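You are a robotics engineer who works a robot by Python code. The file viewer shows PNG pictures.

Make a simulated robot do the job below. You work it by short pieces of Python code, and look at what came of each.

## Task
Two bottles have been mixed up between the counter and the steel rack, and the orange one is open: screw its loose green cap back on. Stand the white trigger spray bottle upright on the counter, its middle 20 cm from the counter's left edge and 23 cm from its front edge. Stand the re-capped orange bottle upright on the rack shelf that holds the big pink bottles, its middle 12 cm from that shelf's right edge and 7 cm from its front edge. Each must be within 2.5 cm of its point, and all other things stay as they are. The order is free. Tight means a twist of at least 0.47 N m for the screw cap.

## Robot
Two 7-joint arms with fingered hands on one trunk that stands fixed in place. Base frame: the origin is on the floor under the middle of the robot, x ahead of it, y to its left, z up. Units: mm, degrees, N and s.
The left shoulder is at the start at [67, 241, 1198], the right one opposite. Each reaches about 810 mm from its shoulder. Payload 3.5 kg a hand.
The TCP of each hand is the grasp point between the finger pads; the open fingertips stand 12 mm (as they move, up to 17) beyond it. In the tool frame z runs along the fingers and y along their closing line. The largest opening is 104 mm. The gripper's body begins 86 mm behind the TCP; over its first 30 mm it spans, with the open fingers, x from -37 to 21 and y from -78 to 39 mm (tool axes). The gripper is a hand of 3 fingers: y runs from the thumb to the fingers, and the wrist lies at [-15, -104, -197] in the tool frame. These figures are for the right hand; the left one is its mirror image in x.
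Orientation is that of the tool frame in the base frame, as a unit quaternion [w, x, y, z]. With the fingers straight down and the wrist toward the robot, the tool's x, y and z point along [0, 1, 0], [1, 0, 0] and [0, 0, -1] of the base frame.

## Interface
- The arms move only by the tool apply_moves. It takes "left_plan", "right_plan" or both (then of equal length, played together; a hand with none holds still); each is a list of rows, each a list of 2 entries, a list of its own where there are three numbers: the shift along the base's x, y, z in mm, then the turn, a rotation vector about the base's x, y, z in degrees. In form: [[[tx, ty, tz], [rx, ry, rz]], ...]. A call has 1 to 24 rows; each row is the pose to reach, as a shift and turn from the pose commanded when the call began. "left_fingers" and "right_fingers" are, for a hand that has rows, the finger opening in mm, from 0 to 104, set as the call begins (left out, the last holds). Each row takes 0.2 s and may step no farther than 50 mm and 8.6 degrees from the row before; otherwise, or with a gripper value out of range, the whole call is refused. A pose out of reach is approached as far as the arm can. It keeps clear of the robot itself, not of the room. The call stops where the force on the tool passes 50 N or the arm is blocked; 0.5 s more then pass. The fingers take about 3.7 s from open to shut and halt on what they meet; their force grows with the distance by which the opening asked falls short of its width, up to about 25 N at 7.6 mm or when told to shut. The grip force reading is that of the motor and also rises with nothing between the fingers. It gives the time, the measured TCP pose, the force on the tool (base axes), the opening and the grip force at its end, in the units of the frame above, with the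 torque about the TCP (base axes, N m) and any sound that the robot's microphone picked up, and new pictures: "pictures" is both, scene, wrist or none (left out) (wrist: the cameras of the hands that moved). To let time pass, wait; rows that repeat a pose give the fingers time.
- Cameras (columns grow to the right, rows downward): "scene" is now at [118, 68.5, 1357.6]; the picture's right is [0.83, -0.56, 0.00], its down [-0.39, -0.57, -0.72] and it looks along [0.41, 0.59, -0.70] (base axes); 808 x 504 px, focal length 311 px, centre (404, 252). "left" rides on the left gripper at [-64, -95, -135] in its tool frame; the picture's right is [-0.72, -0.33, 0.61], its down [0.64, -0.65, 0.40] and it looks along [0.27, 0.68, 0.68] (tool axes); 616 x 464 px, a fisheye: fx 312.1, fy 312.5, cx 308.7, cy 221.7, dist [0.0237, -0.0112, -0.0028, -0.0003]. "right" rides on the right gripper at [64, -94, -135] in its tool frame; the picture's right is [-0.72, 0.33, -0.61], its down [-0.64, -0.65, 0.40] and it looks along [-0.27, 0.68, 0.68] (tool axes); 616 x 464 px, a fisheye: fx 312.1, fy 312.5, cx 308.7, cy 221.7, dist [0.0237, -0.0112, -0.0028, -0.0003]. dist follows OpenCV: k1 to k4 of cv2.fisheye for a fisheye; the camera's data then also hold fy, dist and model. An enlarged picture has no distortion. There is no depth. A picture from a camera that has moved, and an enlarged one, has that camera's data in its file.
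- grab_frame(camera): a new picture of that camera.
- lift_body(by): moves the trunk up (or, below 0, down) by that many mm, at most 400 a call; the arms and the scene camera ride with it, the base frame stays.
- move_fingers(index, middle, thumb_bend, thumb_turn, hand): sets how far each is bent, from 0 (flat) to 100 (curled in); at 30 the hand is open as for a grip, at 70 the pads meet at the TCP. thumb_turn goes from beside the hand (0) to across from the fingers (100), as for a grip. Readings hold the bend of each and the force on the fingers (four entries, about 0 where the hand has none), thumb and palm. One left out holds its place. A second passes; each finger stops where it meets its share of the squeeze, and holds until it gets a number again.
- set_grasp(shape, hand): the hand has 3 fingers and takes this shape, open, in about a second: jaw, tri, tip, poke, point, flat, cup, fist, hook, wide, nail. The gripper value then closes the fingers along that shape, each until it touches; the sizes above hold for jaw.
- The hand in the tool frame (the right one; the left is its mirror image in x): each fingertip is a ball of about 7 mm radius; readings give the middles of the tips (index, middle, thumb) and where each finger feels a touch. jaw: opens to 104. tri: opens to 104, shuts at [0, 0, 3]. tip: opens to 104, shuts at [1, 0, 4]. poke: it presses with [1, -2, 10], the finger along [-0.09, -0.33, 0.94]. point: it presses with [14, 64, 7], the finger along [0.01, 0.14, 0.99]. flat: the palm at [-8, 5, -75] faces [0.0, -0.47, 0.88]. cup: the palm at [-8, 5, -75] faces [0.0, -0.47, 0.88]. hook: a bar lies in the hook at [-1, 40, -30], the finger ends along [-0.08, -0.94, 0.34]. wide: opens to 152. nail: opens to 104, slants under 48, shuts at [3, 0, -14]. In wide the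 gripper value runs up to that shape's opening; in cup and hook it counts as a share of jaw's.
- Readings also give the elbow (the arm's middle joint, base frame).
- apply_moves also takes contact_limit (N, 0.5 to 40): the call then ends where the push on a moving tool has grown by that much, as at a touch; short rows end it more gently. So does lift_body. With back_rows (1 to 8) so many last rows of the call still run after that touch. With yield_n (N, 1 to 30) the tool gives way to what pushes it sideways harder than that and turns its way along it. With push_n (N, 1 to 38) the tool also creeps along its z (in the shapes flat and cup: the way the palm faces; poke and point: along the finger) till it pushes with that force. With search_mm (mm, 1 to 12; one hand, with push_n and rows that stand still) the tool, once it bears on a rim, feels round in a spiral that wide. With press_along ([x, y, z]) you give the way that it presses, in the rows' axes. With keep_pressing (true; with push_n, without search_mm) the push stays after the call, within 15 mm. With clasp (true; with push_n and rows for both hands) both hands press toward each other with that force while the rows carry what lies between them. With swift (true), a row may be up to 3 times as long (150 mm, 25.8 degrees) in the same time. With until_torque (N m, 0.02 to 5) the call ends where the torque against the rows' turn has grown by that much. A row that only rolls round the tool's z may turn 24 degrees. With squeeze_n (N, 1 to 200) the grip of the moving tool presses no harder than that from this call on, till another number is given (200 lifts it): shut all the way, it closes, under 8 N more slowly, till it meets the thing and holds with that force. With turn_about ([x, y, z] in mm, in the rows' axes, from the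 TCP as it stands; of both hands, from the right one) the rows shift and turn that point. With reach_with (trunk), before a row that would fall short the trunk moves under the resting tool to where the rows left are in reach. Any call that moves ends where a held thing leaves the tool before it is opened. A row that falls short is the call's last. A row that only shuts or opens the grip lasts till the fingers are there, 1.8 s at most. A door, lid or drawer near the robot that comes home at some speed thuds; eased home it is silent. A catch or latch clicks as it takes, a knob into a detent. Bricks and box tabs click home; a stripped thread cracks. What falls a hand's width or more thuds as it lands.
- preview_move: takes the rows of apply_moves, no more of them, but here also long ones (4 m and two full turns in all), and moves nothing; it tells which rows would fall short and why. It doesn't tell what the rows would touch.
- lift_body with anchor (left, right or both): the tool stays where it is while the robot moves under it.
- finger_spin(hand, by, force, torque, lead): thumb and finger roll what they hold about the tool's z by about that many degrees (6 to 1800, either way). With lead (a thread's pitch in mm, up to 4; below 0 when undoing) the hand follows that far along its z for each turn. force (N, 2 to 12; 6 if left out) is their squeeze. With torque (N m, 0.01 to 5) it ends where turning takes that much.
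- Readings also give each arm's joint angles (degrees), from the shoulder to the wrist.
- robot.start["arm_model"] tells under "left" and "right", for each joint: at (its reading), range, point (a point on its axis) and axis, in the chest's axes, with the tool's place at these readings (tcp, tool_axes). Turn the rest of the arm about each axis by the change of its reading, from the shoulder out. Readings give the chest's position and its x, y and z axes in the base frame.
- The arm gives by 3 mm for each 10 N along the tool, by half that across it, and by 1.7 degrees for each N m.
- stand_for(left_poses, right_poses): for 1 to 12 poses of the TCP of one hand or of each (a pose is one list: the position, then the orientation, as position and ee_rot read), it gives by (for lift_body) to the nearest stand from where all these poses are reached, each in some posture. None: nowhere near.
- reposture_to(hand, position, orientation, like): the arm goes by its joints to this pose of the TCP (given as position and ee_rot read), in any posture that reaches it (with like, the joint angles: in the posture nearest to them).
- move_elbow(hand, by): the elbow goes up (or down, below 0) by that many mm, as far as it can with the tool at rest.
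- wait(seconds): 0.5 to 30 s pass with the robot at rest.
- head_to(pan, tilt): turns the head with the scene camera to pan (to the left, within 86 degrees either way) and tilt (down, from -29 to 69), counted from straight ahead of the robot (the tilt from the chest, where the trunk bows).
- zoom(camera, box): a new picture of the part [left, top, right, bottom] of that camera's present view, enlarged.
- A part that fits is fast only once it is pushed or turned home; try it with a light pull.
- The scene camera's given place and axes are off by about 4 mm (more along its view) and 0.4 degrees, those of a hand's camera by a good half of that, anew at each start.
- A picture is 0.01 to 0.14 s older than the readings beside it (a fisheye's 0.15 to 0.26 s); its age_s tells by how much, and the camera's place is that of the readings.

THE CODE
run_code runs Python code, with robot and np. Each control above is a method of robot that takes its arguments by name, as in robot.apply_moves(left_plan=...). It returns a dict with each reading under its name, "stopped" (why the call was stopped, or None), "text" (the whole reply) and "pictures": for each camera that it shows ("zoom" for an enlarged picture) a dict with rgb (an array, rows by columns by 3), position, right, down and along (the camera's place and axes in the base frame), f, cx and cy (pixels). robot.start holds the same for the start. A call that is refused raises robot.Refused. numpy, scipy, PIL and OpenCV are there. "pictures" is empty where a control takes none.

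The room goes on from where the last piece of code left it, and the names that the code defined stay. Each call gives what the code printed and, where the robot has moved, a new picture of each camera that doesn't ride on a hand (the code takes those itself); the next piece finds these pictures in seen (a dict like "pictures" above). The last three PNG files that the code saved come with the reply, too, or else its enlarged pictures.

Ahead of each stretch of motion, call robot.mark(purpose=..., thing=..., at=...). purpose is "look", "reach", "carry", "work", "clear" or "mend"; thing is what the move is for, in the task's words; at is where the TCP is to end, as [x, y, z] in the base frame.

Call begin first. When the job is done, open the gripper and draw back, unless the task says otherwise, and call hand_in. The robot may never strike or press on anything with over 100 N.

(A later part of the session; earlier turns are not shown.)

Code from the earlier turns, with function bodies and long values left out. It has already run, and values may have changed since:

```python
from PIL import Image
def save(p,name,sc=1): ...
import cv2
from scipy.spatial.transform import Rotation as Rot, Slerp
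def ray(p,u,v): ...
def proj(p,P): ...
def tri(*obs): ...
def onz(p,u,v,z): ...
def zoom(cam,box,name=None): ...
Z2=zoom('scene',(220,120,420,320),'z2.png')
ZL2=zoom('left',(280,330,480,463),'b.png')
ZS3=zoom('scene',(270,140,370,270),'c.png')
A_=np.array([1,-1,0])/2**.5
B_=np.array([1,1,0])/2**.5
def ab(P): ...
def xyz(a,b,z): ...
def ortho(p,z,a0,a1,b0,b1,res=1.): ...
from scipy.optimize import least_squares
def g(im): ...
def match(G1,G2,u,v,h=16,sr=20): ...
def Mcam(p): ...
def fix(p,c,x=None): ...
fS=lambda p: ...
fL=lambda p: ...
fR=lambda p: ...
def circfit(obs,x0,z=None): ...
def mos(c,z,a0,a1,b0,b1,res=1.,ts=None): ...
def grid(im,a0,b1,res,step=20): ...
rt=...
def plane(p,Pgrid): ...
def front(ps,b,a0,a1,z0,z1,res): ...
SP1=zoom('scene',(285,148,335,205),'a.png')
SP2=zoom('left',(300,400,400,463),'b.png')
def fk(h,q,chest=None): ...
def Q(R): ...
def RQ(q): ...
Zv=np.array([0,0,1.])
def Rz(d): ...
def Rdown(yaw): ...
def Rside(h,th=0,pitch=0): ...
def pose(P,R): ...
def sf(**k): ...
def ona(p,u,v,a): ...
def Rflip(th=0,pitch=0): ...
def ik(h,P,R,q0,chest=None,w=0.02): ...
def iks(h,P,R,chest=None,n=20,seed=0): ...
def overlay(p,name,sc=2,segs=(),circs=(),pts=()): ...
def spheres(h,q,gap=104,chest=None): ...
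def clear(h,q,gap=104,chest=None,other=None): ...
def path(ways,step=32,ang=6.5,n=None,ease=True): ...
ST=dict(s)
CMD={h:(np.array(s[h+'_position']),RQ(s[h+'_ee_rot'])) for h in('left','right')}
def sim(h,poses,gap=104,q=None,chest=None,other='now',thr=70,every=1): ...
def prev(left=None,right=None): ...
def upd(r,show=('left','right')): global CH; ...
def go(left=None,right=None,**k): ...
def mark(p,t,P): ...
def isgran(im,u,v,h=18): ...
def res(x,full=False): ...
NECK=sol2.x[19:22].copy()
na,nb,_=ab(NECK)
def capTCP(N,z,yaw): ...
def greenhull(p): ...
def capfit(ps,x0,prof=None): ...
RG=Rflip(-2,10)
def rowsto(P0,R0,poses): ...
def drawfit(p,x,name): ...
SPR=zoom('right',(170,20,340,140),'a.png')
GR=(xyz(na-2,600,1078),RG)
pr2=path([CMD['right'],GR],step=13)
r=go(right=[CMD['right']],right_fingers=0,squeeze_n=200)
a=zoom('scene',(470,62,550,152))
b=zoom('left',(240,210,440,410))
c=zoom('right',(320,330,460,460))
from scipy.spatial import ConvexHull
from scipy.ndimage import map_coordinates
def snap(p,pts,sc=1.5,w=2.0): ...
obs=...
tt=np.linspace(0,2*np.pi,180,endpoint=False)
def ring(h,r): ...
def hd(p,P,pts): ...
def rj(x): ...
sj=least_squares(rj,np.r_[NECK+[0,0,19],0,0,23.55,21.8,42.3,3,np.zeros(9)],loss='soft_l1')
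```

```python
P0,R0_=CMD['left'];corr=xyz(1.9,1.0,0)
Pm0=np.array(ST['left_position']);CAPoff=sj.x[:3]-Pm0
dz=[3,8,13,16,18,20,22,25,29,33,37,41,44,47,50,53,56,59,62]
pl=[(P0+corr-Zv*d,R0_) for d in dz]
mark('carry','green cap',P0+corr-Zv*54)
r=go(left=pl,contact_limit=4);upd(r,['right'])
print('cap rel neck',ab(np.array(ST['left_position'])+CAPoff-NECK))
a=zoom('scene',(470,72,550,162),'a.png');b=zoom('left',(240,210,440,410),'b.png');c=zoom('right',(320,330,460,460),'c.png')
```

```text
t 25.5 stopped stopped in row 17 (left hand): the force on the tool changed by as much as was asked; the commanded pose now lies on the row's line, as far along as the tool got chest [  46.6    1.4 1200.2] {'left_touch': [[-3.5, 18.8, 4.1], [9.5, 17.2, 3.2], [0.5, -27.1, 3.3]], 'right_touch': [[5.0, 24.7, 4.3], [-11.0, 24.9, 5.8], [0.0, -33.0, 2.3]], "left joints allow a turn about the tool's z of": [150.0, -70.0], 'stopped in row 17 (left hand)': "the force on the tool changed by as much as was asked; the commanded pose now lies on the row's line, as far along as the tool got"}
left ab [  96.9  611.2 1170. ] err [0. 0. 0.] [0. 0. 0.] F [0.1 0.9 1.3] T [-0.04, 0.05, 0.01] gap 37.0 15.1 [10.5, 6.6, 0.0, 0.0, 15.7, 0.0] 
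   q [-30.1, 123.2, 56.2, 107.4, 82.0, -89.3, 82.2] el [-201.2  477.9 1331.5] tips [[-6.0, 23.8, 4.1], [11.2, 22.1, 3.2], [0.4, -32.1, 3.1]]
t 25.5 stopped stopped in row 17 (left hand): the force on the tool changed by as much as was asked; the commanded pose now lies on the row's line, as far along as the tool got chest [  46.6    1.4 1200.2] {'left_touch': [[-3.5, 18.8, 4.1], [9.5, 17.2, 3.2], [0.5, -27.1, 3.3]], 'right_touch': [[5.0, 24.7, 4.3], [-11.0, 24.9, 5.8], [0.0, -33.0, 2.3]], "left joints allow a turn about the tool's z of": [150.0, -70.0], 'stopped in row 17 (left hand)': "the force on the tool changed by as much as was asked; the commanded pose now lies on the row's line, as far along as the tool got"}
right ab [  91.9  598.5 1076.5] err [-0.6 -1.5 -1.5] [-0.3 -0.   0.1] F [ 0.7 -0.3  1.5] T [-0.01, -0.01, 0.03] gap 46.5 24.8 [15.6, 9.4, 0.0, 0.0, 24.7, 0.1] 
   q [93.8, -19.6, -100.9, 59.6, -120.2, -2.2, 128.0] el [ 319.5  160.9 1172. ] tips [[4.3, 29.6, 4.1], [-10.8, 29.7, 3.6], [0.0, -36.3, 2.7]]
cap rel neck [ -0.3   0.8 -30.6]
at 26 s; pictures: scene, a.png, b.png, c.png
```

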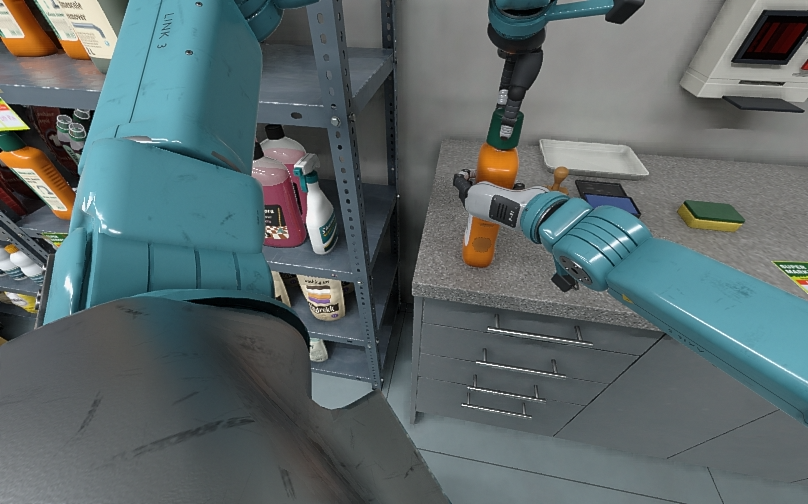

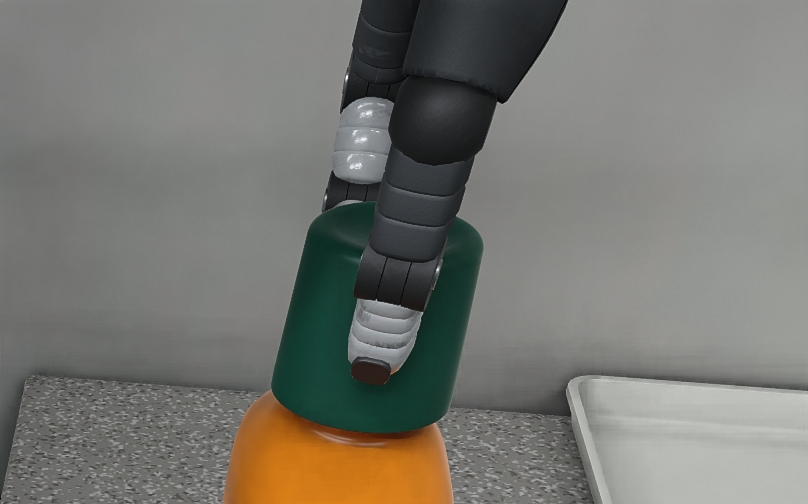

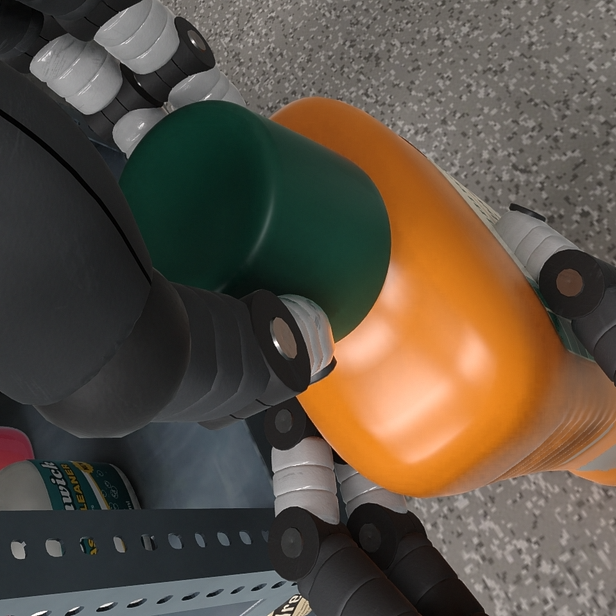

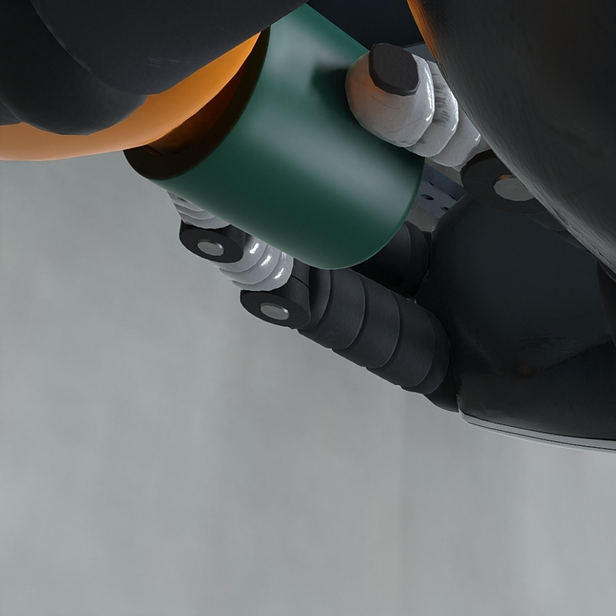

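```python
Pc=np.array(ST['left_position']);Rc=RQ(ST['left_ee_rot']);print('axis in tool',Rc.T@CAPoff)
CMD['left']=(P0+corr-Zv*(P0[2]-Pc[2]+0.5),R0_)
COFF=np.array([0,-4.3,0.])
def turn(deg,n,P=None,R=None):
    P,R=CMD['left'];C=P+R@COFF
    return [(C-Rz(d)@R@COFF,Rz(d)@R) for d in np.linspace(0,deg,n+1)[1:]]
tp=turn(-140,14);qs=sim('left',tp,40,thr=90);prev(tp)
```

```text
axis in tool [ 2.2 -5.  26.5]
0 [  97.  610. 1170.] [-30. 120.  57. 109.  82. -85.  72.] e0 el [-219.  477. 1323.] orange:21(thumb) neck:-7(thumb) other:66(thumb/body)
1 [  97.  610. 1170.] [-30. 117.  58. 109.  83. -80.  61.] e0 el [-231.  477. 1313.] post:87(fore) orange:21(thumb) neck:-9(thumb) other:66(thumb/finger)
2 [  98.  610. 1170.] [-30. 114.  59. 108.  86. -76.  49.] e0 el [-241.  477. 1303.] post:82(fore) upper:88(fore) orange:21(thumb) neck:-11(thumb) other:65(thumb/finger)
3 [  98.  609. 1170.] [-31. 112.  60. 106.  90. -73.  37.] e0 el [-247.  477. 1294.] post:75(fore) upper:82(fore) orange:22(thumb) neck:-12(thumb) other:65(thumb/finger)
4 [  99.  609. 1170.] [-33. 111.  62. 104.  96. -70.  23.] e0 el [-251.  478. 1288.] post:67(fore) upper:73(fore) orange:22(thumb) neck:-11(thumb) other:65(thumb/finger)
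5 [  99.  608. 1170.] [-35. 110.  63. 100. 103. -69.  10.] e0 el [-250.  480. 1284.] post:58(fore) upper:64(fore) orange:22(thumb) neck:-9(thumb) other:66(thumb/finger)
6 [ 100.  607. 1170.] [-37. 110.  65.  96. 110. -69.  -4.] e0 el [-247.  482. 1281.] post:49(fore) upper:55(fore) orange:22(thumb) neck:-7(thumb) other:67(thumb/finger)
7 [ 100.  607. 1170.] [-40. 112.  67.  92. 117. -71. -18.] e0 el [-240.  486. 1281.] post:40(fore) upper:46(fore) orange:22(thumb) neck:-7(thumb) other:69(thumb/finger)
8 [ 100.  606. 1170.] [-43. 113.  69.  87. 123. -74. -31.] e0 el [-229.  490. 1281.] post:33(fore) upper:39(fore) orange:22(thumb) neck:-7(thumb) other:70(thumb/finger)
9 [ 100.  605. 1170.] [-46. 116.  71.  81. 128. -79. -43.] e0 el [-216.  494. 1282.] post:28(fore) upper:34(fore) orange:22(thumb) neck:-7(thumb) other:69(finger/thumb)
10 [  99.  604. 1170.] [-49. 119.  72.  75. 133. -84. -54.] e0 el [-200.  498. 1284.] post:27(fore) upper:32(fore) orange:22(thumb) neck:-9(thumb) other:69(finger/thumb)
11 [  99.  604. 1170.] [-51. 122.  74.  69. 136. -91. -64.] e0 el [-182.  502. 1286.] post:29(fore) upper:34(fore) orange:22(thumb) neck:-10(thumb) other:68(finger/thumb)
12 [  98.  603. 1170.] [-53. 126.  75.  63. 138. -98. -74.] e0 el [-161.  505. 1287.] post:35(fore) upper:40(fore) orange:22(thumb) neck:-11(thumb) other:68(finger/thumb)
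13 [  98.  603. 1170.] [ -55.  130.   76.   57.  139. -105.  -84.] e0 el [-139.  507. 1289.] post:45(fore) upper:50(fore) orange:21(thumb) neck:-9(thumb) other:65(finger/body)
every row is in reach
left fingertips at the last pose, as now bent (base frame): [[486.0, 335.0, 1166.0], [503.0, 333.0, 1167.0], [502.0, 388.0, 1167.0]]
at 26 s; pictures: scene
```

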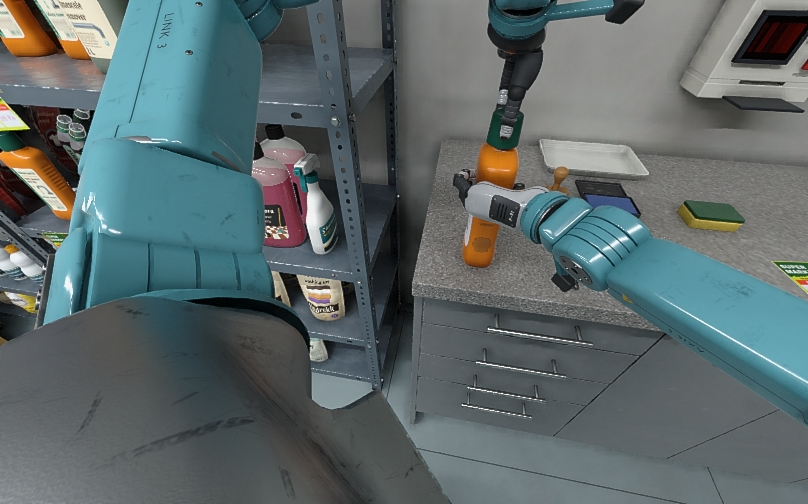

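```python
COFF=np.array([0.5,-4.3,0.])
def stroke(deg,per=12,**k):
    P,R=CMD['left'];n=int(np.ceil(abs(deg)/per));C=P+R@COFF
    rows=k.pop('pre',0)*[[[0,0,0],[0,0,0]]]+[[[0,0,0],[0,0,float(d)]] for d in np.linspace(0,deg,n+1)[1:]]
    r=robot.apply_moves(left_plan=rows,turn_about=[float(x) for x in R@COFF],**k)
    Pm=np.array(r['left_position']);Rm=RQ(r['left_ee_rot']);yaw=np.degrees(np.arctan2(Rm[1,1],Rm[0,1]))
    R2=Rz(deg)@R if not r['stopped'] else Rdown(yaw);P2=C-R2@COFF
    if 'push_n' in k: P2[2]=Pm[2]
    CMD['left']=(P2,R2);upd(r);print('yaw %.1f'%yaw,'axis',ab(Pm+Rm@COFF));return r
mark('work','green cap',CMD['left'][0])
try: r=stroke(-72,12,push_n=5,until_torque=0.55,squeeze_n=200,left_fingers=0)
except robot.Refused as e:
    print('refused',e);r=stroke(-72,8,push_n=5,until_torque=0.55,squeeze_n=200,left_fingers=0)
a=zoom('scene',(470,72,550,162),'a.png');c=zoom('right',(320,330,460,460),'c.png')
print(clear('left',ST['left_joint angles'],40))
```

```text
t 27.2 stopped None chest [  46.4    1.3 1200.3] {'left_touch': [[-4.2, 18.5, 3.7], [8.6, 17.5, 3.8], [-0.2, -27.4, 2.8]], 'right_touch': [[5.7, 23.8, 4.4], [-12.4, 24.7, 4.5], [-0.2, -33.3, 2.9]], "left joints allow a turn about the tool's z of": [80.0, -140.0]}
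left ab [ 100.7  606.1 1169.6] err [ 1.5 -0.7  0. ] [ 0.3 -0.2 -0.1] F [ 1.2 -0.9  3.5] T [0.02, -0.03, 0.05] gap 33.5 25.0 [16.9, 10.3, 0.0, 0.0, 25.8, 0.0] 
   q [-34.6, 110.9, 61.4, 95.7, 112.2, -68.1, -7.7] el [-247.8  478.4 1286.8] tips [[-6.0, 23.8, 4.1], [11.2, 21.4, 4.8], [-1.0, -31.3, 3.1]]
right ab [  92.   598.6 1076.5] err [-0.5 -1.4 -1.5] [-0.2  0.  -0. ] F [-0.2  0.9  0.3] T [-0.04, -0.05, -0.03] gap 45.9 25.0 [16.3, 9.6, 0.0, 0.0, 25.6, 0.0] 
   q [93.8, -19.6, -100.8, 59.5, -120.2, -2.0, 127.9] el [ 319.5  160.9 1172. ] tips [[6.5, 27.7, 3.8], [-11.9, 29.2, 3.6], [0.0, -36.3, 2.7]]
yaw -32.1 axis [  96.4  605.7 1169.6]
{'counter': (np.float64(245.01940245793753), 'thumb'), 'post': (np.float64(47.752967888915904), 'fore'), 'shelf': (np.float64(472.2545509732287), 'thumb'), 'upper': (np.float64(53.740775615026195), 'fore'), 'pink': (np.float64(321.4229935658858), 'fore'), 'orange': (np.float64(21.956527266631653), 'thumb'), 'neck': (np.float64(-6.466975842311555), 'thumb'), 'spray': (np.float64(408.2713422561427), 'fore'), 'sprayhead': (np.float64(292.4134998104177), 'fore'), 'stamp': (np.float64(284.3533891434458), 'finger')}
at 27 s; pictures: scene, a.png, c.png
```

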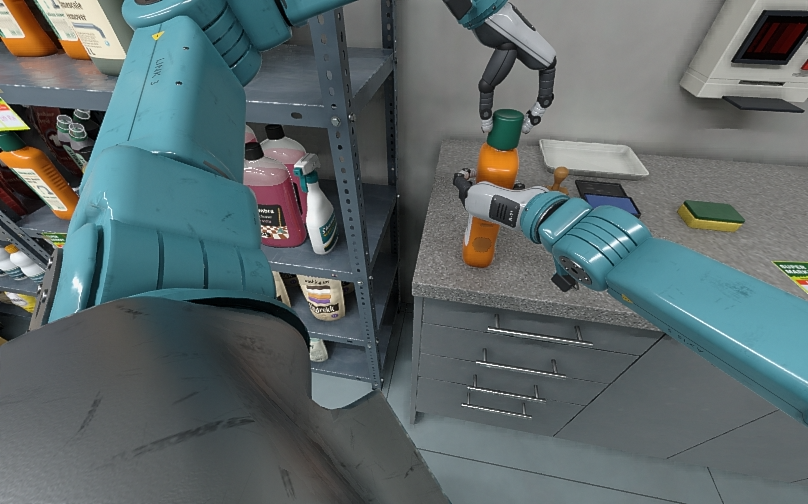

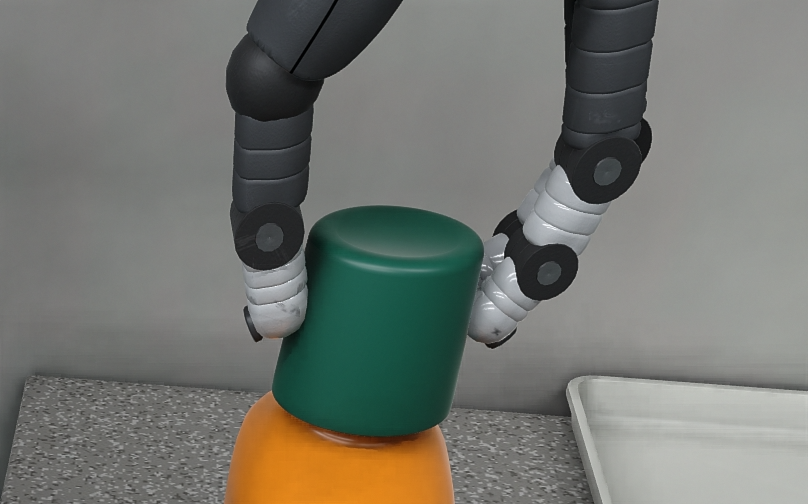

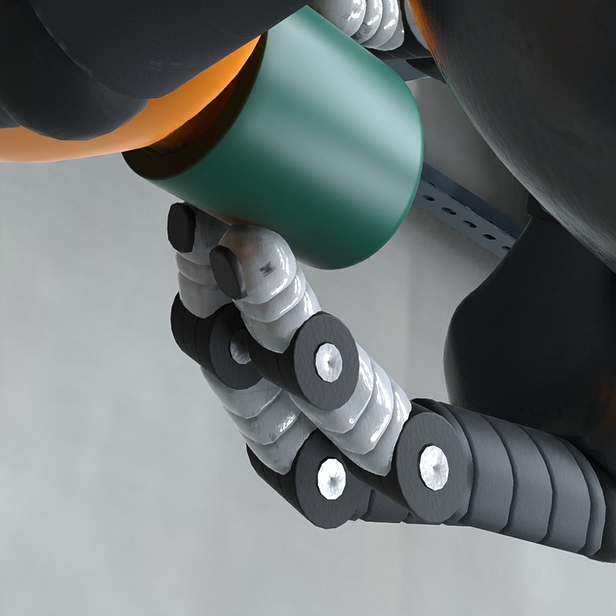

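```python
tp=turn(122,12);prev(tp)
if 'every row' in robot.preview_move(left_plan=rowsto(*CMD['left'],tp))['text']:
    r=stroke(122,14,pre=1,left_fingers=62)
    if not r['stopped']:
        r=go(left=[CMD['left']],left_fingers=0)
        r=stroke(-122,12,push_n=5,until_torque=0.55)
a=zoom('scene',(470,72,550,162),'a.png');c=zoom('right',(320,330,460,460),'c.png')
print(clear('left',ST['left_joint angles'],40)['post'])
```

```text
every row is in reach
left fingertips at the last pose, as now bent (base frame): [[503.0, 388.0, 1163.0], [486.0, 387.0, 1163.0], [498.0, 334.0, 1164.0]]
t 30.7 stopped None chest [  47.    -0.2 1201.3] {'right_touch': [[6.0, 24.6, 3.8], [-11.1, 24.7, 4.9], [-0.2, -33.2, 3.0]], "left joints allow a turn about the tool's z of": [210.0, -20.0]}
left ab [  92.6  610.2 1166.8] err [ 0.4  0.5 -2.8] [ 0.2 -0.   0.2] F [ 0.   0.  -0.1] T [0.03, 0.04, 0.01] gap 62.3 0.1 [0.1, 0.1, 0.0, 0.0, 0.0, 0.0] 
   q [-34.1, 141.4, 49.3, 91.2, 95.7, -107.0, 124.5] el [-116.7  464.7 1371.7] tips [[-6.1, 39.0, 4.4], [11.2, 38.3, 3.8], [0.6, -40.1, 2.9]]
right ab [  91.9  598.6 1076.6] err [-0.6 -1.4 -1.4] [-0.2  0.1  0.1] F [ 0.4 -0.  -0.3] T [0.04, -0.03, 0.0] gap 45.4 25.1 [16.1, 9.3, 0.0, 0.0, 25.2, 0.0] 
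   q [93.8, -19.6, -101.1, 59.4, -120.1, -2.4, 128.0] el [ 320.   160.6 1175.5] tips [[6.5, 27.7, 3.8], [-10.8, 29.1, 3.7], [0.0, -36.3, 2.7]]
yaw 90.2 axis [  95.3  606.8 1166.8]
t 32.7 stopped None chest [  47.3   -0.4 1201.3] {'left_mean force': [0.45, -0.09, 0.03], 'left_touch': [[-4.4, 18.0, 4.2], [9.2, 17.0, 3.5], [-0.3, -28.1, 2.4]], 'right_mean force': [-0.48, -0.06, 0.05], 'right_touch': [[7.0, 24.1, 3.6], [-10.9, 24.2, 5.4], [0.7, -32.7, 3.1]], "left joints allow a turn about the tool's z of": [210.0, -20.0]}
left ab [  93.2  610.4 1166.6] err [ 1.   0.6 -3. ] [0.2 0.2 0. ] F [0.8 0.6 0.6] T [-0.02, 0.01, 0.06] gap 33.6 24.9 [16.1, 9.2, 0.0, 0.0, 24.7, 0.1] 
   q [-34.1, 141.4, 49.3, 91.2, 95.7, -106.9, 124.3] el [-116.7  464.7 1371.7] tips [[-5.7, 21.2, 4.2], [11.1, 21.2, 3.7], [-0.6, -33.4, 3.0]]
t 35.4 stopped None chest [  46.9   -0.5 1201.3] {'left_touch': [[-5.4, 18.3, 3.7], [9.7, 16.6, 4.1], [-0.6, -28.0, 3.5]], 'right_touch': [[6.2, 24.3, 4.4], [-11.4, 24.7, 5.4], [0.4, -32.7, 3.1]], "left joints allow a turn about the tool's z of": [90.0, -140.0]}
left ab [ 100.   606.4 1165.8] err [ 0.8 -0.4  0. ] [ 0.3 -0.6 -0.1] F [1.8 1.8 4.8] T [0.02, 0.0, 0.04] gap 31.8 24.4 [16.9, 10.9, 0.0, 0.0, 24.8, 0.0] 
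   q [-31.6, 111.1, 56.6, 96.2, 113.4, -65.7, -8.3] el [-247.6  479.3 1288.5] tips [[-6.8, 20.6, 3.3], [11.1, 21.2, 3.7], [-1.1, -31.6, 2.6]]
right ab [  91.9  598.3 1076.7] err [-0.7 -1.7 -1.3] [-0.1  0.2 -0. ] F [-1.1 -1.1  1.4] T [0.0, -0.01, -0.06] gap 45.4 25.0 [16.3, 9.6, 0.0, 0.0, 25.1, 0.1] 
   q [93.6, -19.6, -100.8, 59.5, -120.2, -2.2, 127.9] el [ 322.9  162.8 1175. ] tips [[6.5, 27.7, 3.8], [-10.8, 29.1, 3.7], [0.1, -36.3, 2.8]]
yaw -32.1 axis [  95.7  605.9 1165.8]
(np.float64(49.39860425365053), 'fore')
at 35 s; pictures: scene, a.png, c.png
```

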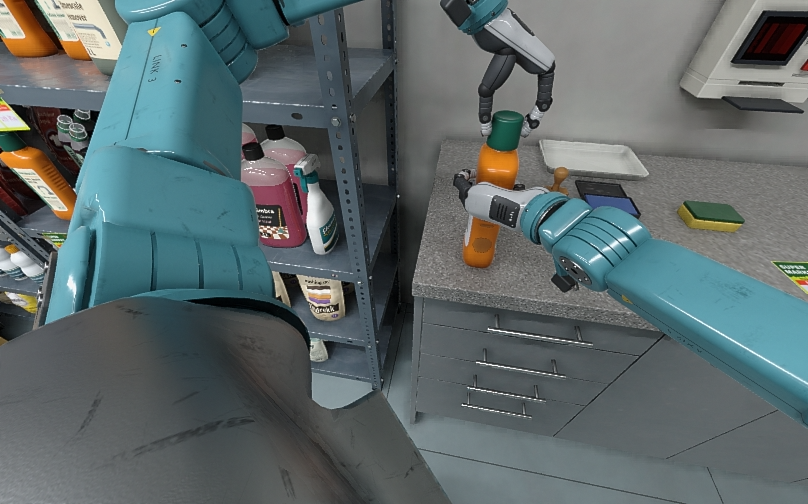

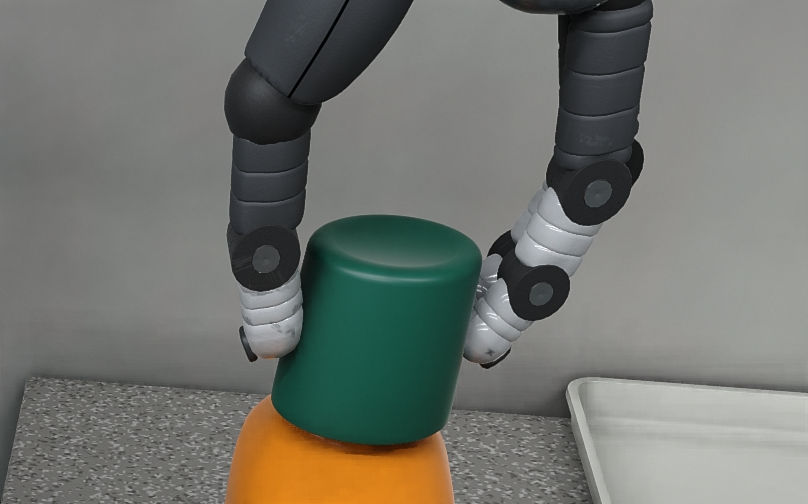

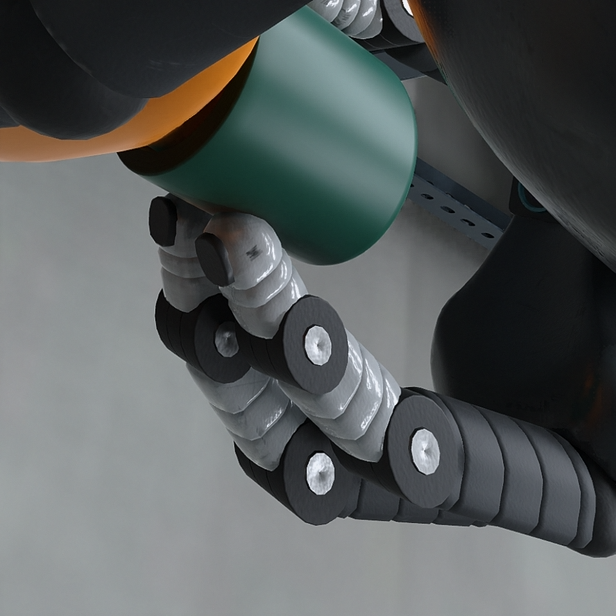

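```python
def stroke(deg,per=12,dz=0,**k):
    P,R=CMD['left'];n=int(np.ceil(abs(deg)/per));C=P+R@COFF
    rows=k.pop('pre',0)*[[[0,0,0],[0,0,0]]]+[[[0,0,float(dz*d/deg)],[0,0,float(d)]] for d in np.linspace(0,deg,n+1)[1:]]
    r=robot.apply_moves(left_plan=rows,turn_about=[float(x) for x in R@COFF],**k)
    Pm=np.array(r['left_position']);Rm=RQ(r['left_ee_rot']);yaw=np.degrees(np.arctan2(Rm[1,1],Rm[0,1]))
    R2=Rz(deg)@R if not r['stopped'] else Rdown(yaw);P2=C-R2@COFF+Zv*dz
    if 'push_n' in k: P2[2]=Pm[2]
    CMD['left']=(P2,R2);upd(r);print('yaw %.1f'%yaw,'axis',ab(Pm+Rm@COFF));return r
r=stroke(122,14,dz=4,pre=1,left_fingers=62)
if not r['stopped']:
    r=go(left=[CMD['left']],left_fingers=0)
    r=stroke(-122,6.5,push_n=5,until_torque=0.55)
a=zoom('scene',(470,72,550,162),'a.png');c=zoom('right',(320,330,460,460),'c.png')
```

```text
t 39.4 stopped None chest [  47.    -0.3 1201.3] {'right_touch': [[6.0, 24.1, 4.4], [-10.1, 24.8, 4.0], [1.4, -33.2, 4.2]], "left joints allow a turn about the tool's z of": [210.0, -20.0]}
left ab [  92.8  608.5 1166.1] err [ 0.6 -1.2 -3.7] [0.  0.  0.2] F [ 0.3 -0.1  0.5] T [-0.01, 0.01, -0.01] gap 60.9 0.0 [0.0, 0.0, 0.0, 0.0, 0.0, 0.0] 
   q [-30.8, 143.7, 43.6, 91.3, 99.3, -103.2, 124.0] el [-110.9  454.1 1382.9] tips [[-7.3, 38.6, 3.7], [11.2, 38.4, 4.3], [0.3, -39.7, 2.8]]
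right ab [  92.1  598.5 1076.9] err [-0.5 -1.5 -1.1] [-0.1  0.2 -0. ] F [0.3 0.1 2.2] T [0.02, -0.04, 0.02] gap 45.6 24.8 [15.8, 9.3, 0.1, 0.0, 25.9, 0.0] 
   q [93.8, -19.6, -101.0, 59.4, -120.1, -2.3, 128.0] el [ 323.2  162.  1175.8] tips [[6.5, 27.7, 3.8], [-10.8, 28.8, 4.2], [1.0, -37.9, 3.4]]
yaw 90.2 axis [  95.5  605.2 1166.1]
t 41.7 stopped None chest [  47.1   -0.5 1201.2] {'left_mean force': [-0.25, -0.06, 0.14], 'left_touch': [[-5.1, 18.7, 4.0], [8.7, 15.3, 3.7], [-1.4, -28.0, 2.7]], 'right_mean force': [0.22, -0.27, 1.12], 'right_touch': [[6.3, 24.4, 3.6], [-9.8, 25.0, 3.9], [0.6, -33.7, 3.4]], "left joints allow a turn about the tool's z of": [210.0, -20.0]}
left ab [  93.1  608.4 1166.3] err [ 0.8 -1.3 -3.5] [-0.1 -0.1 -0.1] F [-0.4 -0.7 -0.1] T [-0.03, 0.01, -0.04] gap 36.2 17.5 [11.1, 5.7, 0.1, 0.1, 16.4, 0.0] 
   q [-30.7, 143.6, 43.6, 91.4, 99.2, -103.1, 123.8] el [-113.3  454.  1383. ] tips [[-6.4, 22.1, 3.5], [11.1, 21.4, 3.4], [0.1, -33.2, 2.8]]
t 45.9 stopped None chest [  47.2   -0.4 1201.2] {'left_touch': [[-5.6, 17.7, 4.4], [9.8, 17.4, 4.2], [-1.3, -26.8, 2.9]], 'right_touch': [[6.0, 24.8, 4.3], [-12.6, 24.3, 3.1], [0.3, -32.8, 3.2]], "left joints allow a turn about the tool's z of": [90.0, -140.0]}
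left ab [ 100.1  608.3 1165.3] err [0.9 1.4 0. ] [ 0.2 -0.5  0.2] F [0.6 3.9 4.2] T [0.06, 0.05, 0.02] gap 33.8 24.8 [15.4, 9.0, 0.0, 0.0, 22.5, 0.0] 
   q [-28.5, 111.9, 52.3, 96.3, 114.8, -64.4, -8.8] el [-247.   478.1 1295.6] tips [[-6.4, 22.1, 3.5], [11.1, 21.4, 3.4], [-0.5, -32.6, 3.1]]
right ab [  92.1  597.8 1076.6] err [-0.5 -2.2 -1.4] [-0.3 -0.4  0.1] F [-0.1 -2.8  1.5] T [-0.15, -0.12, -0.06] gap 45.6 25.1 [15.0, 10.3, 0.0, 0.1, 25.9, 0.0] 
   q [93.7, -19.5, -100.8, 59.7, -120.3, -1.9, 127.7] el [ 323.2  162.  1175.8] tips [[6.5, 27.7, 3.8], [-11.7, 28.9, 3.7], [1.0, -37.9, 3.4]]
yaw -31.8 axis [  95.8  607.8 1165.3]
at 46 s; pictures: scene, a.png, c.png
```

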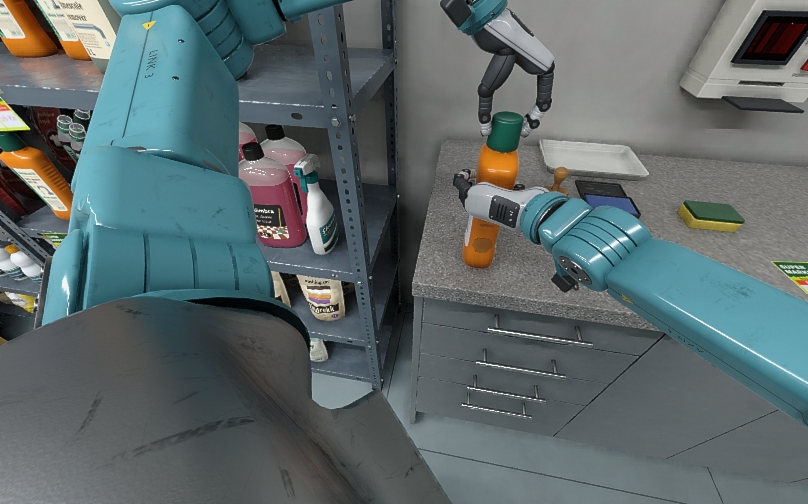

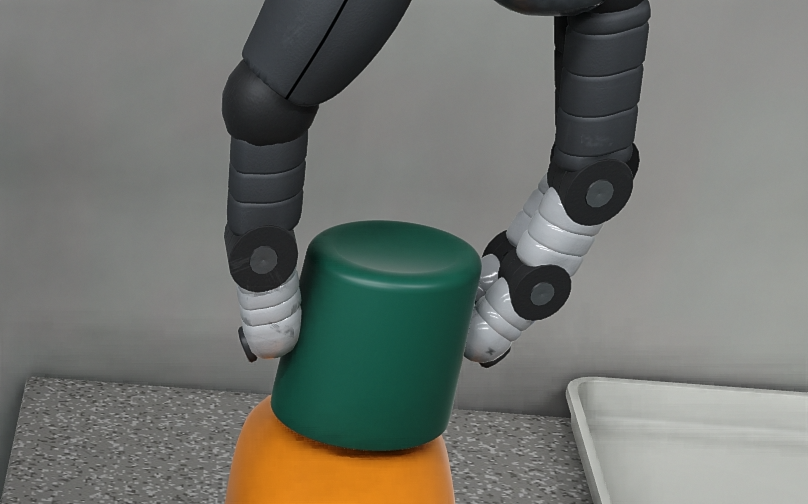

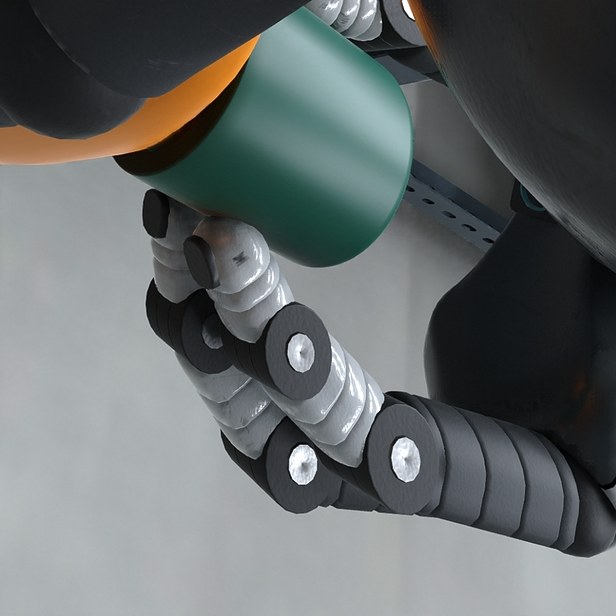

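```python
r=stroke(110,14,dz=2,pre=1,left_fingers=62)
if not r['stopped']:
    r=go(left=[CMD['left']],left_fingers=0)
    r=stroke(-110,5.5,push_n=5,until_torque=0.55)
print(r['text'])
a=zoom('scene',(470,72,550,162),'a.png');c=zoom('right',(320,330,460,460),'c.png')
```

```text
t 50.2 stopped None chest [  46.8    1.  1200.6] {'right_touch': [[6.0, 24.9, 3.9], [-10.7, 23.8, 4.3], [1.5, -33.2, 3.4]], "left joints allow a turn about the tool's z of": [200.0, -30.0]}
left ab [  92.8  609.5 1163.2] err [-0.2 -0.7 -4.1] [-0.  -0.3  0.2] F [0.9 0.8 0.4] T [0.02, 0.01, -0.03] gap 61.7 0.0 [0.0, 0.1, 0.0, 0.0, 0.0, 0.1] 
   q [-26.9, 141.2, 41.3, 97.1, 96.2, -96.5, 115.7] el [-132.9  453.8 1389.5] tips [[-6.5, 38.4, 3.8], [11.0, 38.0, 3.6], [0.2, -39.2, 3.5]]
right ab [  92.3  598.2 1076.6] err [-0.2 -1.8 -1.4] [-0.3 -0.  -0.1] F [1.1 1.1 0.4] T [0.0, -0.05, -0.01] gap 45.6 25.0 [15.2, 10.3, 0.0, 0.0, 25.2, 0.0] 
   q [93.9, -19.5, -100.9, 59.6, -120.1, -2.2, 127.9] el [ 319.2  161.4 1171.2] tips [[6.5, 27.7, 3.8], [-11.7, 28.9, 3.7], [1.0, -37.9, 3.4]]
yaw 78.2 axis [  94.7  605.7 1163.2]
t 52.1 stopped None chest [  47.1    0.8 1200.6] {'left_mean force': [0.21, 0.12, 0.18], 'left_touch': [[-5.0, 18.6, 3.6], [8.2, 16.9, 4.3], [0.4, -28.6, 2.7]], 'right_mean force': [-0.57, -0.02, 0.58], 'right_touch': [[5.4, 24.2, 3.8], [-11.6, 24.2, 3.4], [0.6, -33.5, 3.1]], "left joints allow a turn about the tool's z of": [200.0, -30.0]}
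left ab [  93.3  609.7 1162.9] err [ 0.3 -0.5 -4.4] [-0.1 -0.2  0.1] F [0.7 0.1 0.5] T [-0.01, 0.01, 0.01] gap 33.5 24.8 [15.5, 8.4, 0.0, 0.1, 24.3, 0.0] 
   q [-27.0, 141.2, 41.3, 97.1, 96.1, -96.4, 115.6] el [-132.9  453.8 1389.5] tips [[-5.9, 22.2, 3.6], [11.4, 20.8, 4.5], [-0.9, -31.9, 2.7]]
t 56.6 stopped None chest [  46.8    0.8 1200.6] {'left_touch': [[-5.2, 18.2, 4.2], [9.1, 16.8, 4.2], [0.0, -28.4, 2.8]], 'right_touch': [[6.4, 24.3, 3.4], [-10.9, 25.2, 4.2], [1.1, -33.3, 2.9]], "left joints allow a turn about the tool's z of": [90.0, -140.0]}
left ab [  99.6  607.  1161.5] err [0.4 0.2 0. ] [ 0.2 -0.2  0.3] F [1.5 3.  4.7] T [0.06, 0.01, 0.11] gap 32.7 25.1 [15.8, 12.8, 0.0, 0.0, 25.0, 0.0] 
   q [-27.1, 112.3, 50.2, 96.6, 115.2, -63.6, -8.8] el [-247.7  475.  1296.3] tips [[-5.9, 22.2, 3.6], [10.5, 21.2, 4.0], [-0.4, -32.0, 2.4]]
right ab [  92.3  598.1 1076.3] err [-0.2 -1.9 -1.7] [-0.3 -0.  -0.1] F [ 0.3 -2.8  0.7] T [-0.06, -0.04, -0.14] gap 45.7 25.3 [15.5, 10.2, 0.1, 0.0, 24.9, 0.0] 
   q [93.6, -19.5, -100.5, 59.7, -120.2, -1.8, 127.6] el [ 318.   158.6 1171.8] tips [[6.5, 27.7, 3.8], [-11.7, 28.9, 3.7], [1.0, -37.9, 3.4]]
yaw -31.7 axis [  95.3  606.5 1161.5]
time_s: 56.6
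left_position: [499.6, 358.8, 1161.5]
left_ee_rot: [0.001, 0.874, 0.487, 0.002]
left_wrist_force: [3.2, 1.1, 4.7]
left_torque: [0.06, 0.01, 0.11]
left_finger_gap: 32.7
left_finger_force: 25.1
left_shape: jaw
left_bend: [59.0, 59.0, 55.0, 100.0]
left_finger forces: [15.8, 12.8, 0.0, 0.0, 25.0, 0.0]
left_fingertips: [[-5.9, 22.2, 3.6], [10.5, 21.2, 4.0], [-0.4, -32.0, 2.4]]
left_touch: [[-5.2, 18.2, 4.2], [9.1, 16.8, 4.2], [0.0, -28.4, 2.8]]
left_joint angles: [-27.1, 112.3, 50.2, 96.6, 115.2, -63.6, -8.8]
left_elbow: [160.7, 511.0, 1296.3]
right_position: [488.2, 357.6, 1076.3]
right_ee_rot: [0.596, -0.281, 0.714, 0.234]
right_wrist_force: [-1.8, -2.2, 0.7]
right_torque: [-0.06, -0.04, -0.14]
right_finger_gap: 45.7
right_finger_force: 25.3
right_shape: jaw
right_bend: [54.0, 53.0, 52.0, 100.0]
right_finger forces: [15.5, 10.2, 0.1, 0.0, 24.9, 0.0]
right_fingertips: [[6.5, 27.7, 3.8], [-11.7, 28.9, 3.7], [1.0, -37.9, 3.4]]
right_touch: [[6.4, 24.3, 3.4], [-10.9, 25.2, 4.2], [1.1, -33.3, 2.9]]
right_joint angles: [93.6, -19.5, -100.5, 59.7, -120.2, -1.8, 127.6]
right_elbow: [337.0, -112.7, 1171.8]
left joints allow a turn about the tool's z of: [90.0, -140.0]
trunk travel left (down, up): [-295.0, 459.0]
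chest position: [46.8, 0.8, 1200.6]
chest axes: [[0.9913, 0.0, -0.1317], [0.0, 1.0, 0.0], [0.1317, 0.0, 0.9913]]
head pan, tilt: [55.6, 44.1]
at 57 s; pictures: scene, a.png, c.png
```

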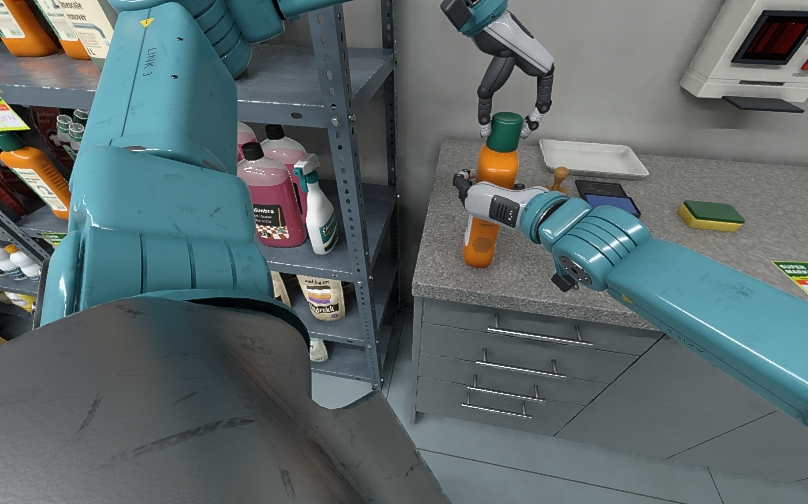

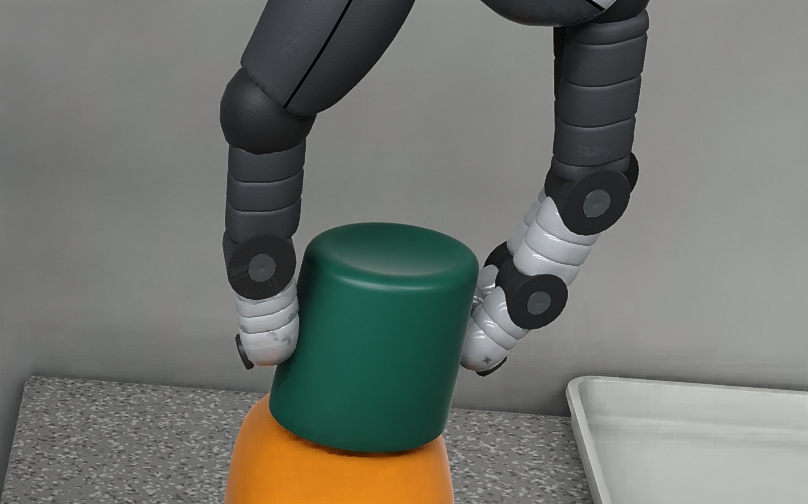

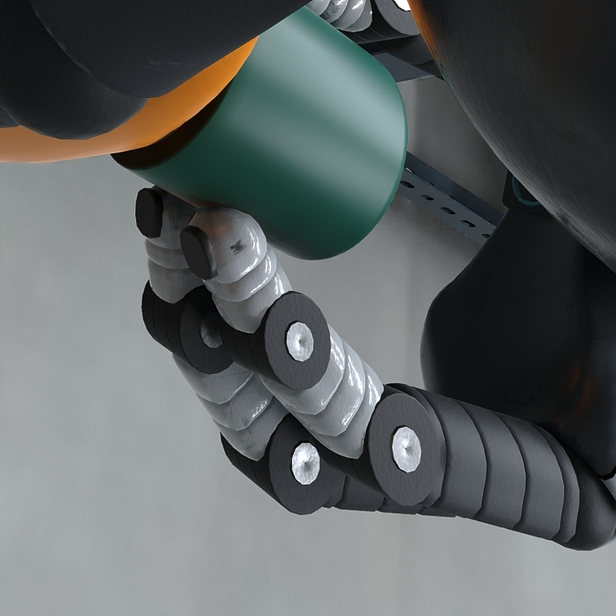

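```python
qs=sim('left',turn(-32,4),40,thr=55)
r=stroke(-32,2.7,push_n=5,until_torque=0.47)
print(clear('left',ST['left_joint angles'],40)['post'])
a=zoom('scene',(440,72,580,282),'a.png');c=zoom('right',(320,330,460,460),'c.png')
```

```text
0 [  99.  606. 1162.] [-30. 113.  52.  93. 121. -66. -20.] e0 el [-244.  478. 1297.] post:43(fore) upper:49(fore) orange:15(thumb) neck:-6(thumb)
1 [  99.  606. 1162.] [-33. 114.  55.  89. 127. -69. -31.] e0 el [-236.  481. 1297.] post:37(fore) upper:43(fore) orange:15(thumb) neck:-6(thumb)
2 [  99.  605. 1162.] [-36. 116.  57.  85. 131. -72. -41.] e0 el [-226.  485. 1297.] post:33(fore) upper:38(fore) orange:15(thumb) neck:-7(thumb)
3 [  99.  604. 1162.] [-39. 118.  58.  80. 135. -77. -51.] e0 el [-214.  489. 1298.] post:30(fore) upper:35(fore) orange:14(thumb) neck:-7(thumb)
t 60.2 stopped stopped in row 11 (left hand): the torque grew by the amount asked; the commanded pose is now the measured one chest [  46.9    0.8 1200.6] {'left_touch': [[-5.0, 18.1, 4.3], [10.7, 16.0, 3.7], [-1.4, -28.0, 2.9]], 'right_touch': [[5.8, 25.0, 4.1], [-10.8, 24.8, 3.8], [1.2, -32.3, 2.5]], "left joints allow a turn about the tool's z of": [60.0, -170.0], 'stopped in row 11 (left hand)': 'the torque grew by the amount asked; the commanded pose is now the measured one'}
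left ab [ 101.2  607.5 1162.4] err [2.2 2.5 0. ] [ 0.4 -0.5  0. ] F [1.9 0.8 2.3] T [0.02, 0.01, 0.46] gap 32.5 25.0 [15.7, 11.0, 0.0, 0.1, 22.9, 0.0] 
   q [-35.9, 116.3, 55.8, 83.8, 132.3, -72.0, -42.7] el [-218.6  484.7 1299. ] tips [[-4.8, 22.0, 4.2], [11.0, 19.2, 3.8], [-1.2, -32.1, 2.4]]
right ab [  93.   599.4 1076.7] err [ 0.5 -0.6 -1.3] [-0.6 -0.1 -1.4] F [-1.6 -1.6  0. ] T [-0.06, -0.06, -0.43] gap 46.2 25.5 [15.5, 9.9, 0.0, 0.0, 24.6, 0.0] 
   q [90.7, -19.3, -96.1, 60.2, -122.3, 2.3, 124.9] el [ 321.7  160.7 1162.8] tips [[5.9, 29.3, 3.9], [-11.7, 28.9, 3.7], [1.0, -37.3, 2.4]]
yaw -56.6 axis [  97.1  608.8 1162.4]
(np.float64(32.49246854034298), 'fore')
at 60 s; pictures: scene, a.png, c.png
```

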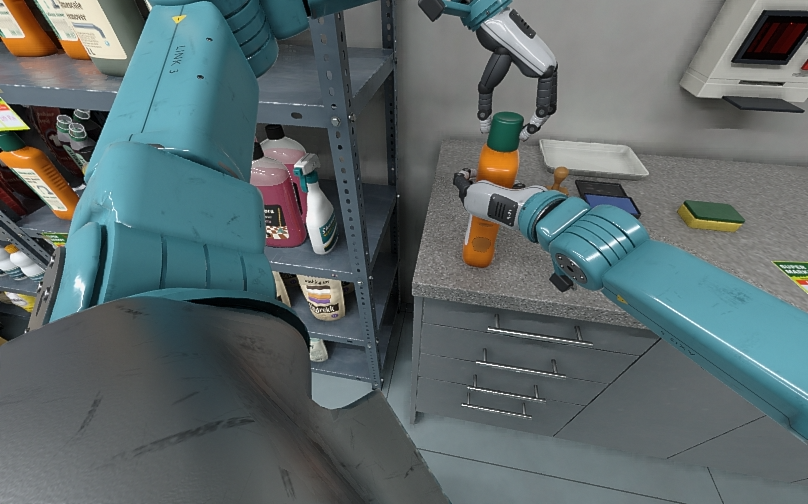

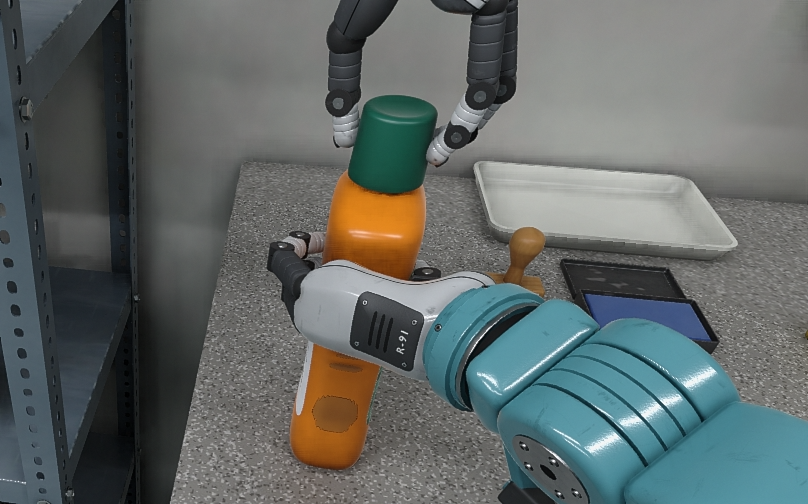

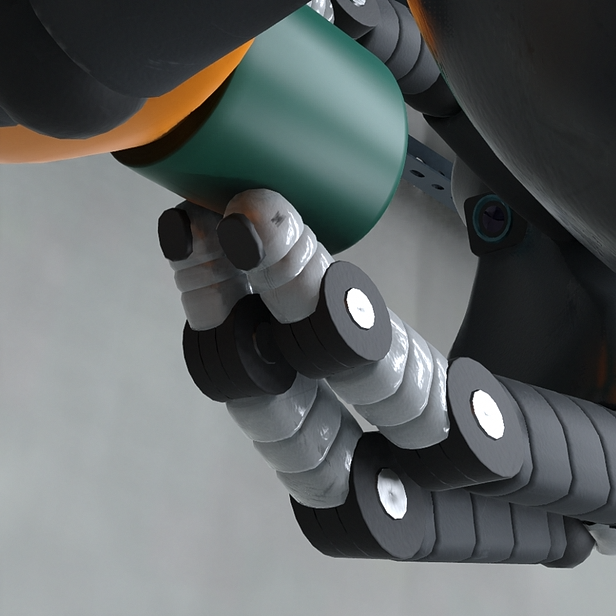

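```python
CMD['left']=(np.array(ST['left_position']),RQ(ST['left_ee_rot']))
r=stroke(-8,2,push_n=4)
print(r['text'][-400:]);print([k for k in r if 'sound' in k])
```

```text
t 61.4 stopped None chest [  47.     0.5 1200.6] {'left_touch': [[-5.0, 17.7, 4.7], [8.7, 15.9, 4.6], [-1.6, -27.1, 4.1]], 'right_touch': [[5.7, 25.2, 4.1], [-11.1, 25.5, 3.8], [1.0, -32.4, 3.2]], "left joints allow a turn about the tool's z of": [60.0, -170.0]}
left ab [ 101.   607.2 1162.1] err [0.1 0.3 0. ] [0.1 0.1 0.2] F [3.  3.4 3.3] T [0.03, -0.01, 0.75] gap 33.0 24.8 [16.6, 13.0, 0.0, 0.0, 23.1, 0.0] 
   q [-38.8, 118.2, 57.4, 79.3, 136.4, -76.3, -52.2] el [-212.6  489.9 1299.2] tips [[-4.8, 22.0, 4.2], [11.0, 19.2, 3.8], [-1.2, -32.1, 2.4]]
right ab [  93.1  599.6 1076.7] err [ 0.6 -0.4 -1.3] [-0.6 -0.3 -1.7] F [-2.6 -4.9 -0.5] T [-0.11, -0.05, -0.7] gap 46.2 25.0 [15.9, 10.2, 0.1, 0.0, 25.1, 0.0] 
   q [90.1, -19.3, -95.2, 60.3, -122.9, 3.1, 124.4] el [ 321.6  158.7 1157.2] tips [[5.9, 29.3, 3.9], [-11.9, 30.1, 3.3], [1.0, -37.3, 2.4]]
yaw -64.5 axis [  97.2  609.1 1162.1]
1.1, 25.5, 3.8], [1.0, -32.4, 3.2]]
right_joint angles: [90.1, -19.3, -95.2, 60.3, -122.9, 3.1, 124.4]
right_elbow: [339.6, -115.2, 1157.2]
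left joints allow a turn about the tool's z of: [60.0, -170.0]
trunk travel left (down, up): [-294.0, 460.0]
chest position: [47.0, 0.5, 1200.6]
chest axes: [[0.9913, 0.0001, -0.1318], [0.0, 1.0, 0.0003], [0.1318, -0.0003, 0.9913]]
head pan, tilt: [55.6, 44.1]
[]
at 61 s; pictures: scene
```

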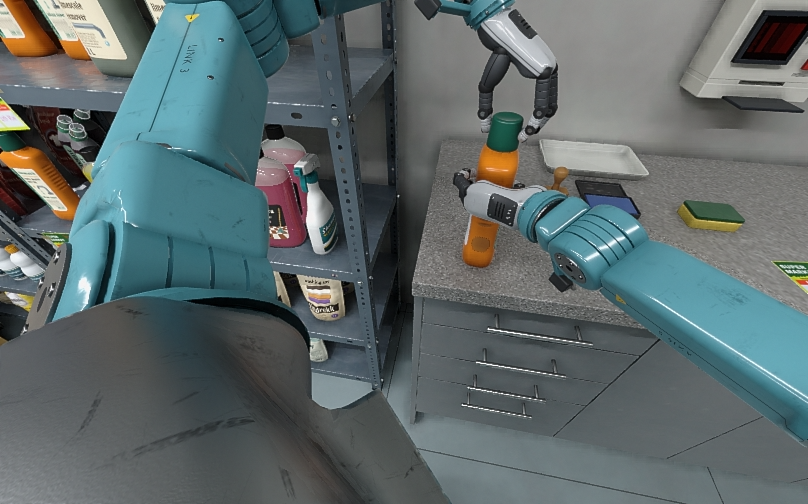

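```python
T=lambda *o:[ab(x) if i==0 else x for i,x in enumerate(tri(*o))]
print('nozzle',T((fS(SP1),288,226),(fL(SP2),356/2,857/2),(fR(SPR),484.5,451)))
print('label top',T((fS(ZS3),401,340),(fL(SP2),834/2,534/2),(fR(SPR),235,296)))
print('label bot',T((fS(ZS3),423,434),(fL(SP2),1031/2,476/2),(fR(SPR),97,194)))
print('slot',T((fS(Z2),439,392),(fL(ZL2),369,305)))
print('bolt',T((fS(Z2),506,410),(fL(ZL2),393,215)))
ZS=743
im1=mos('scene',ZS,-460,-140,620,860,0.4,rt['scene']);im2=mos('left',ZS,-460,-140,620,860,0.4,rt['left'])
Image.fromarray(np.hstack([np.array(grid(im1,-460,860,0.4)),np.array(grid(im2,-460,860,0.4))])).save('c.png')
def side(ps,a,b0,b1,z0,z1,res):
    bb,zz=np.meshgrid(np.arange(b0,b1,res),np.arange(z1,z0,-res))
    P=a*A_+bb[...,None]*B_+zz[...,None]*Zv;out=None
    for p in ps[::-1]:
        im,m=plane(p,P)
        if out is None: out=np.zeros_like(im)
        out[m]=im[m]
    return grid(out,b0,z1,res)
Lnow=robot.grab_frame(camera='left')['pictures']['left'];Rnow=robot.grab_frame(camera='right')['pictures']['right']
SPR2=zoom('right',(170,20,340,150),'b.png')
ims=[side([p],-309,660,860,720,1040,0.5) for p in(fS(ZS3),fR(SPR),fR(SPR2),obs[1][0])]
Image.fromarray(np.hstack([np.array(i) for i in ims])).save('a.png')
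```

```text
nozzle [array([-310.3,  694.9, 1000. ]), array([1.4, 2.2, 3.6])]
label top [array([-294.5,  703.3,  840.6]), array([0.6, 1.6, 2.1])]
label bot [array([-295.1,  703.7,  752.8]), array([0.7, 1.9, 2.5])]
slot [array([-256. ,  650.7,  720.9]), array([0.4, 0.4])]
bolt [array([-180.8,  642.8,  716. ]), array([0.5, 0.5])]
at 61 s; pictures: c.png, b.png, a.png
```

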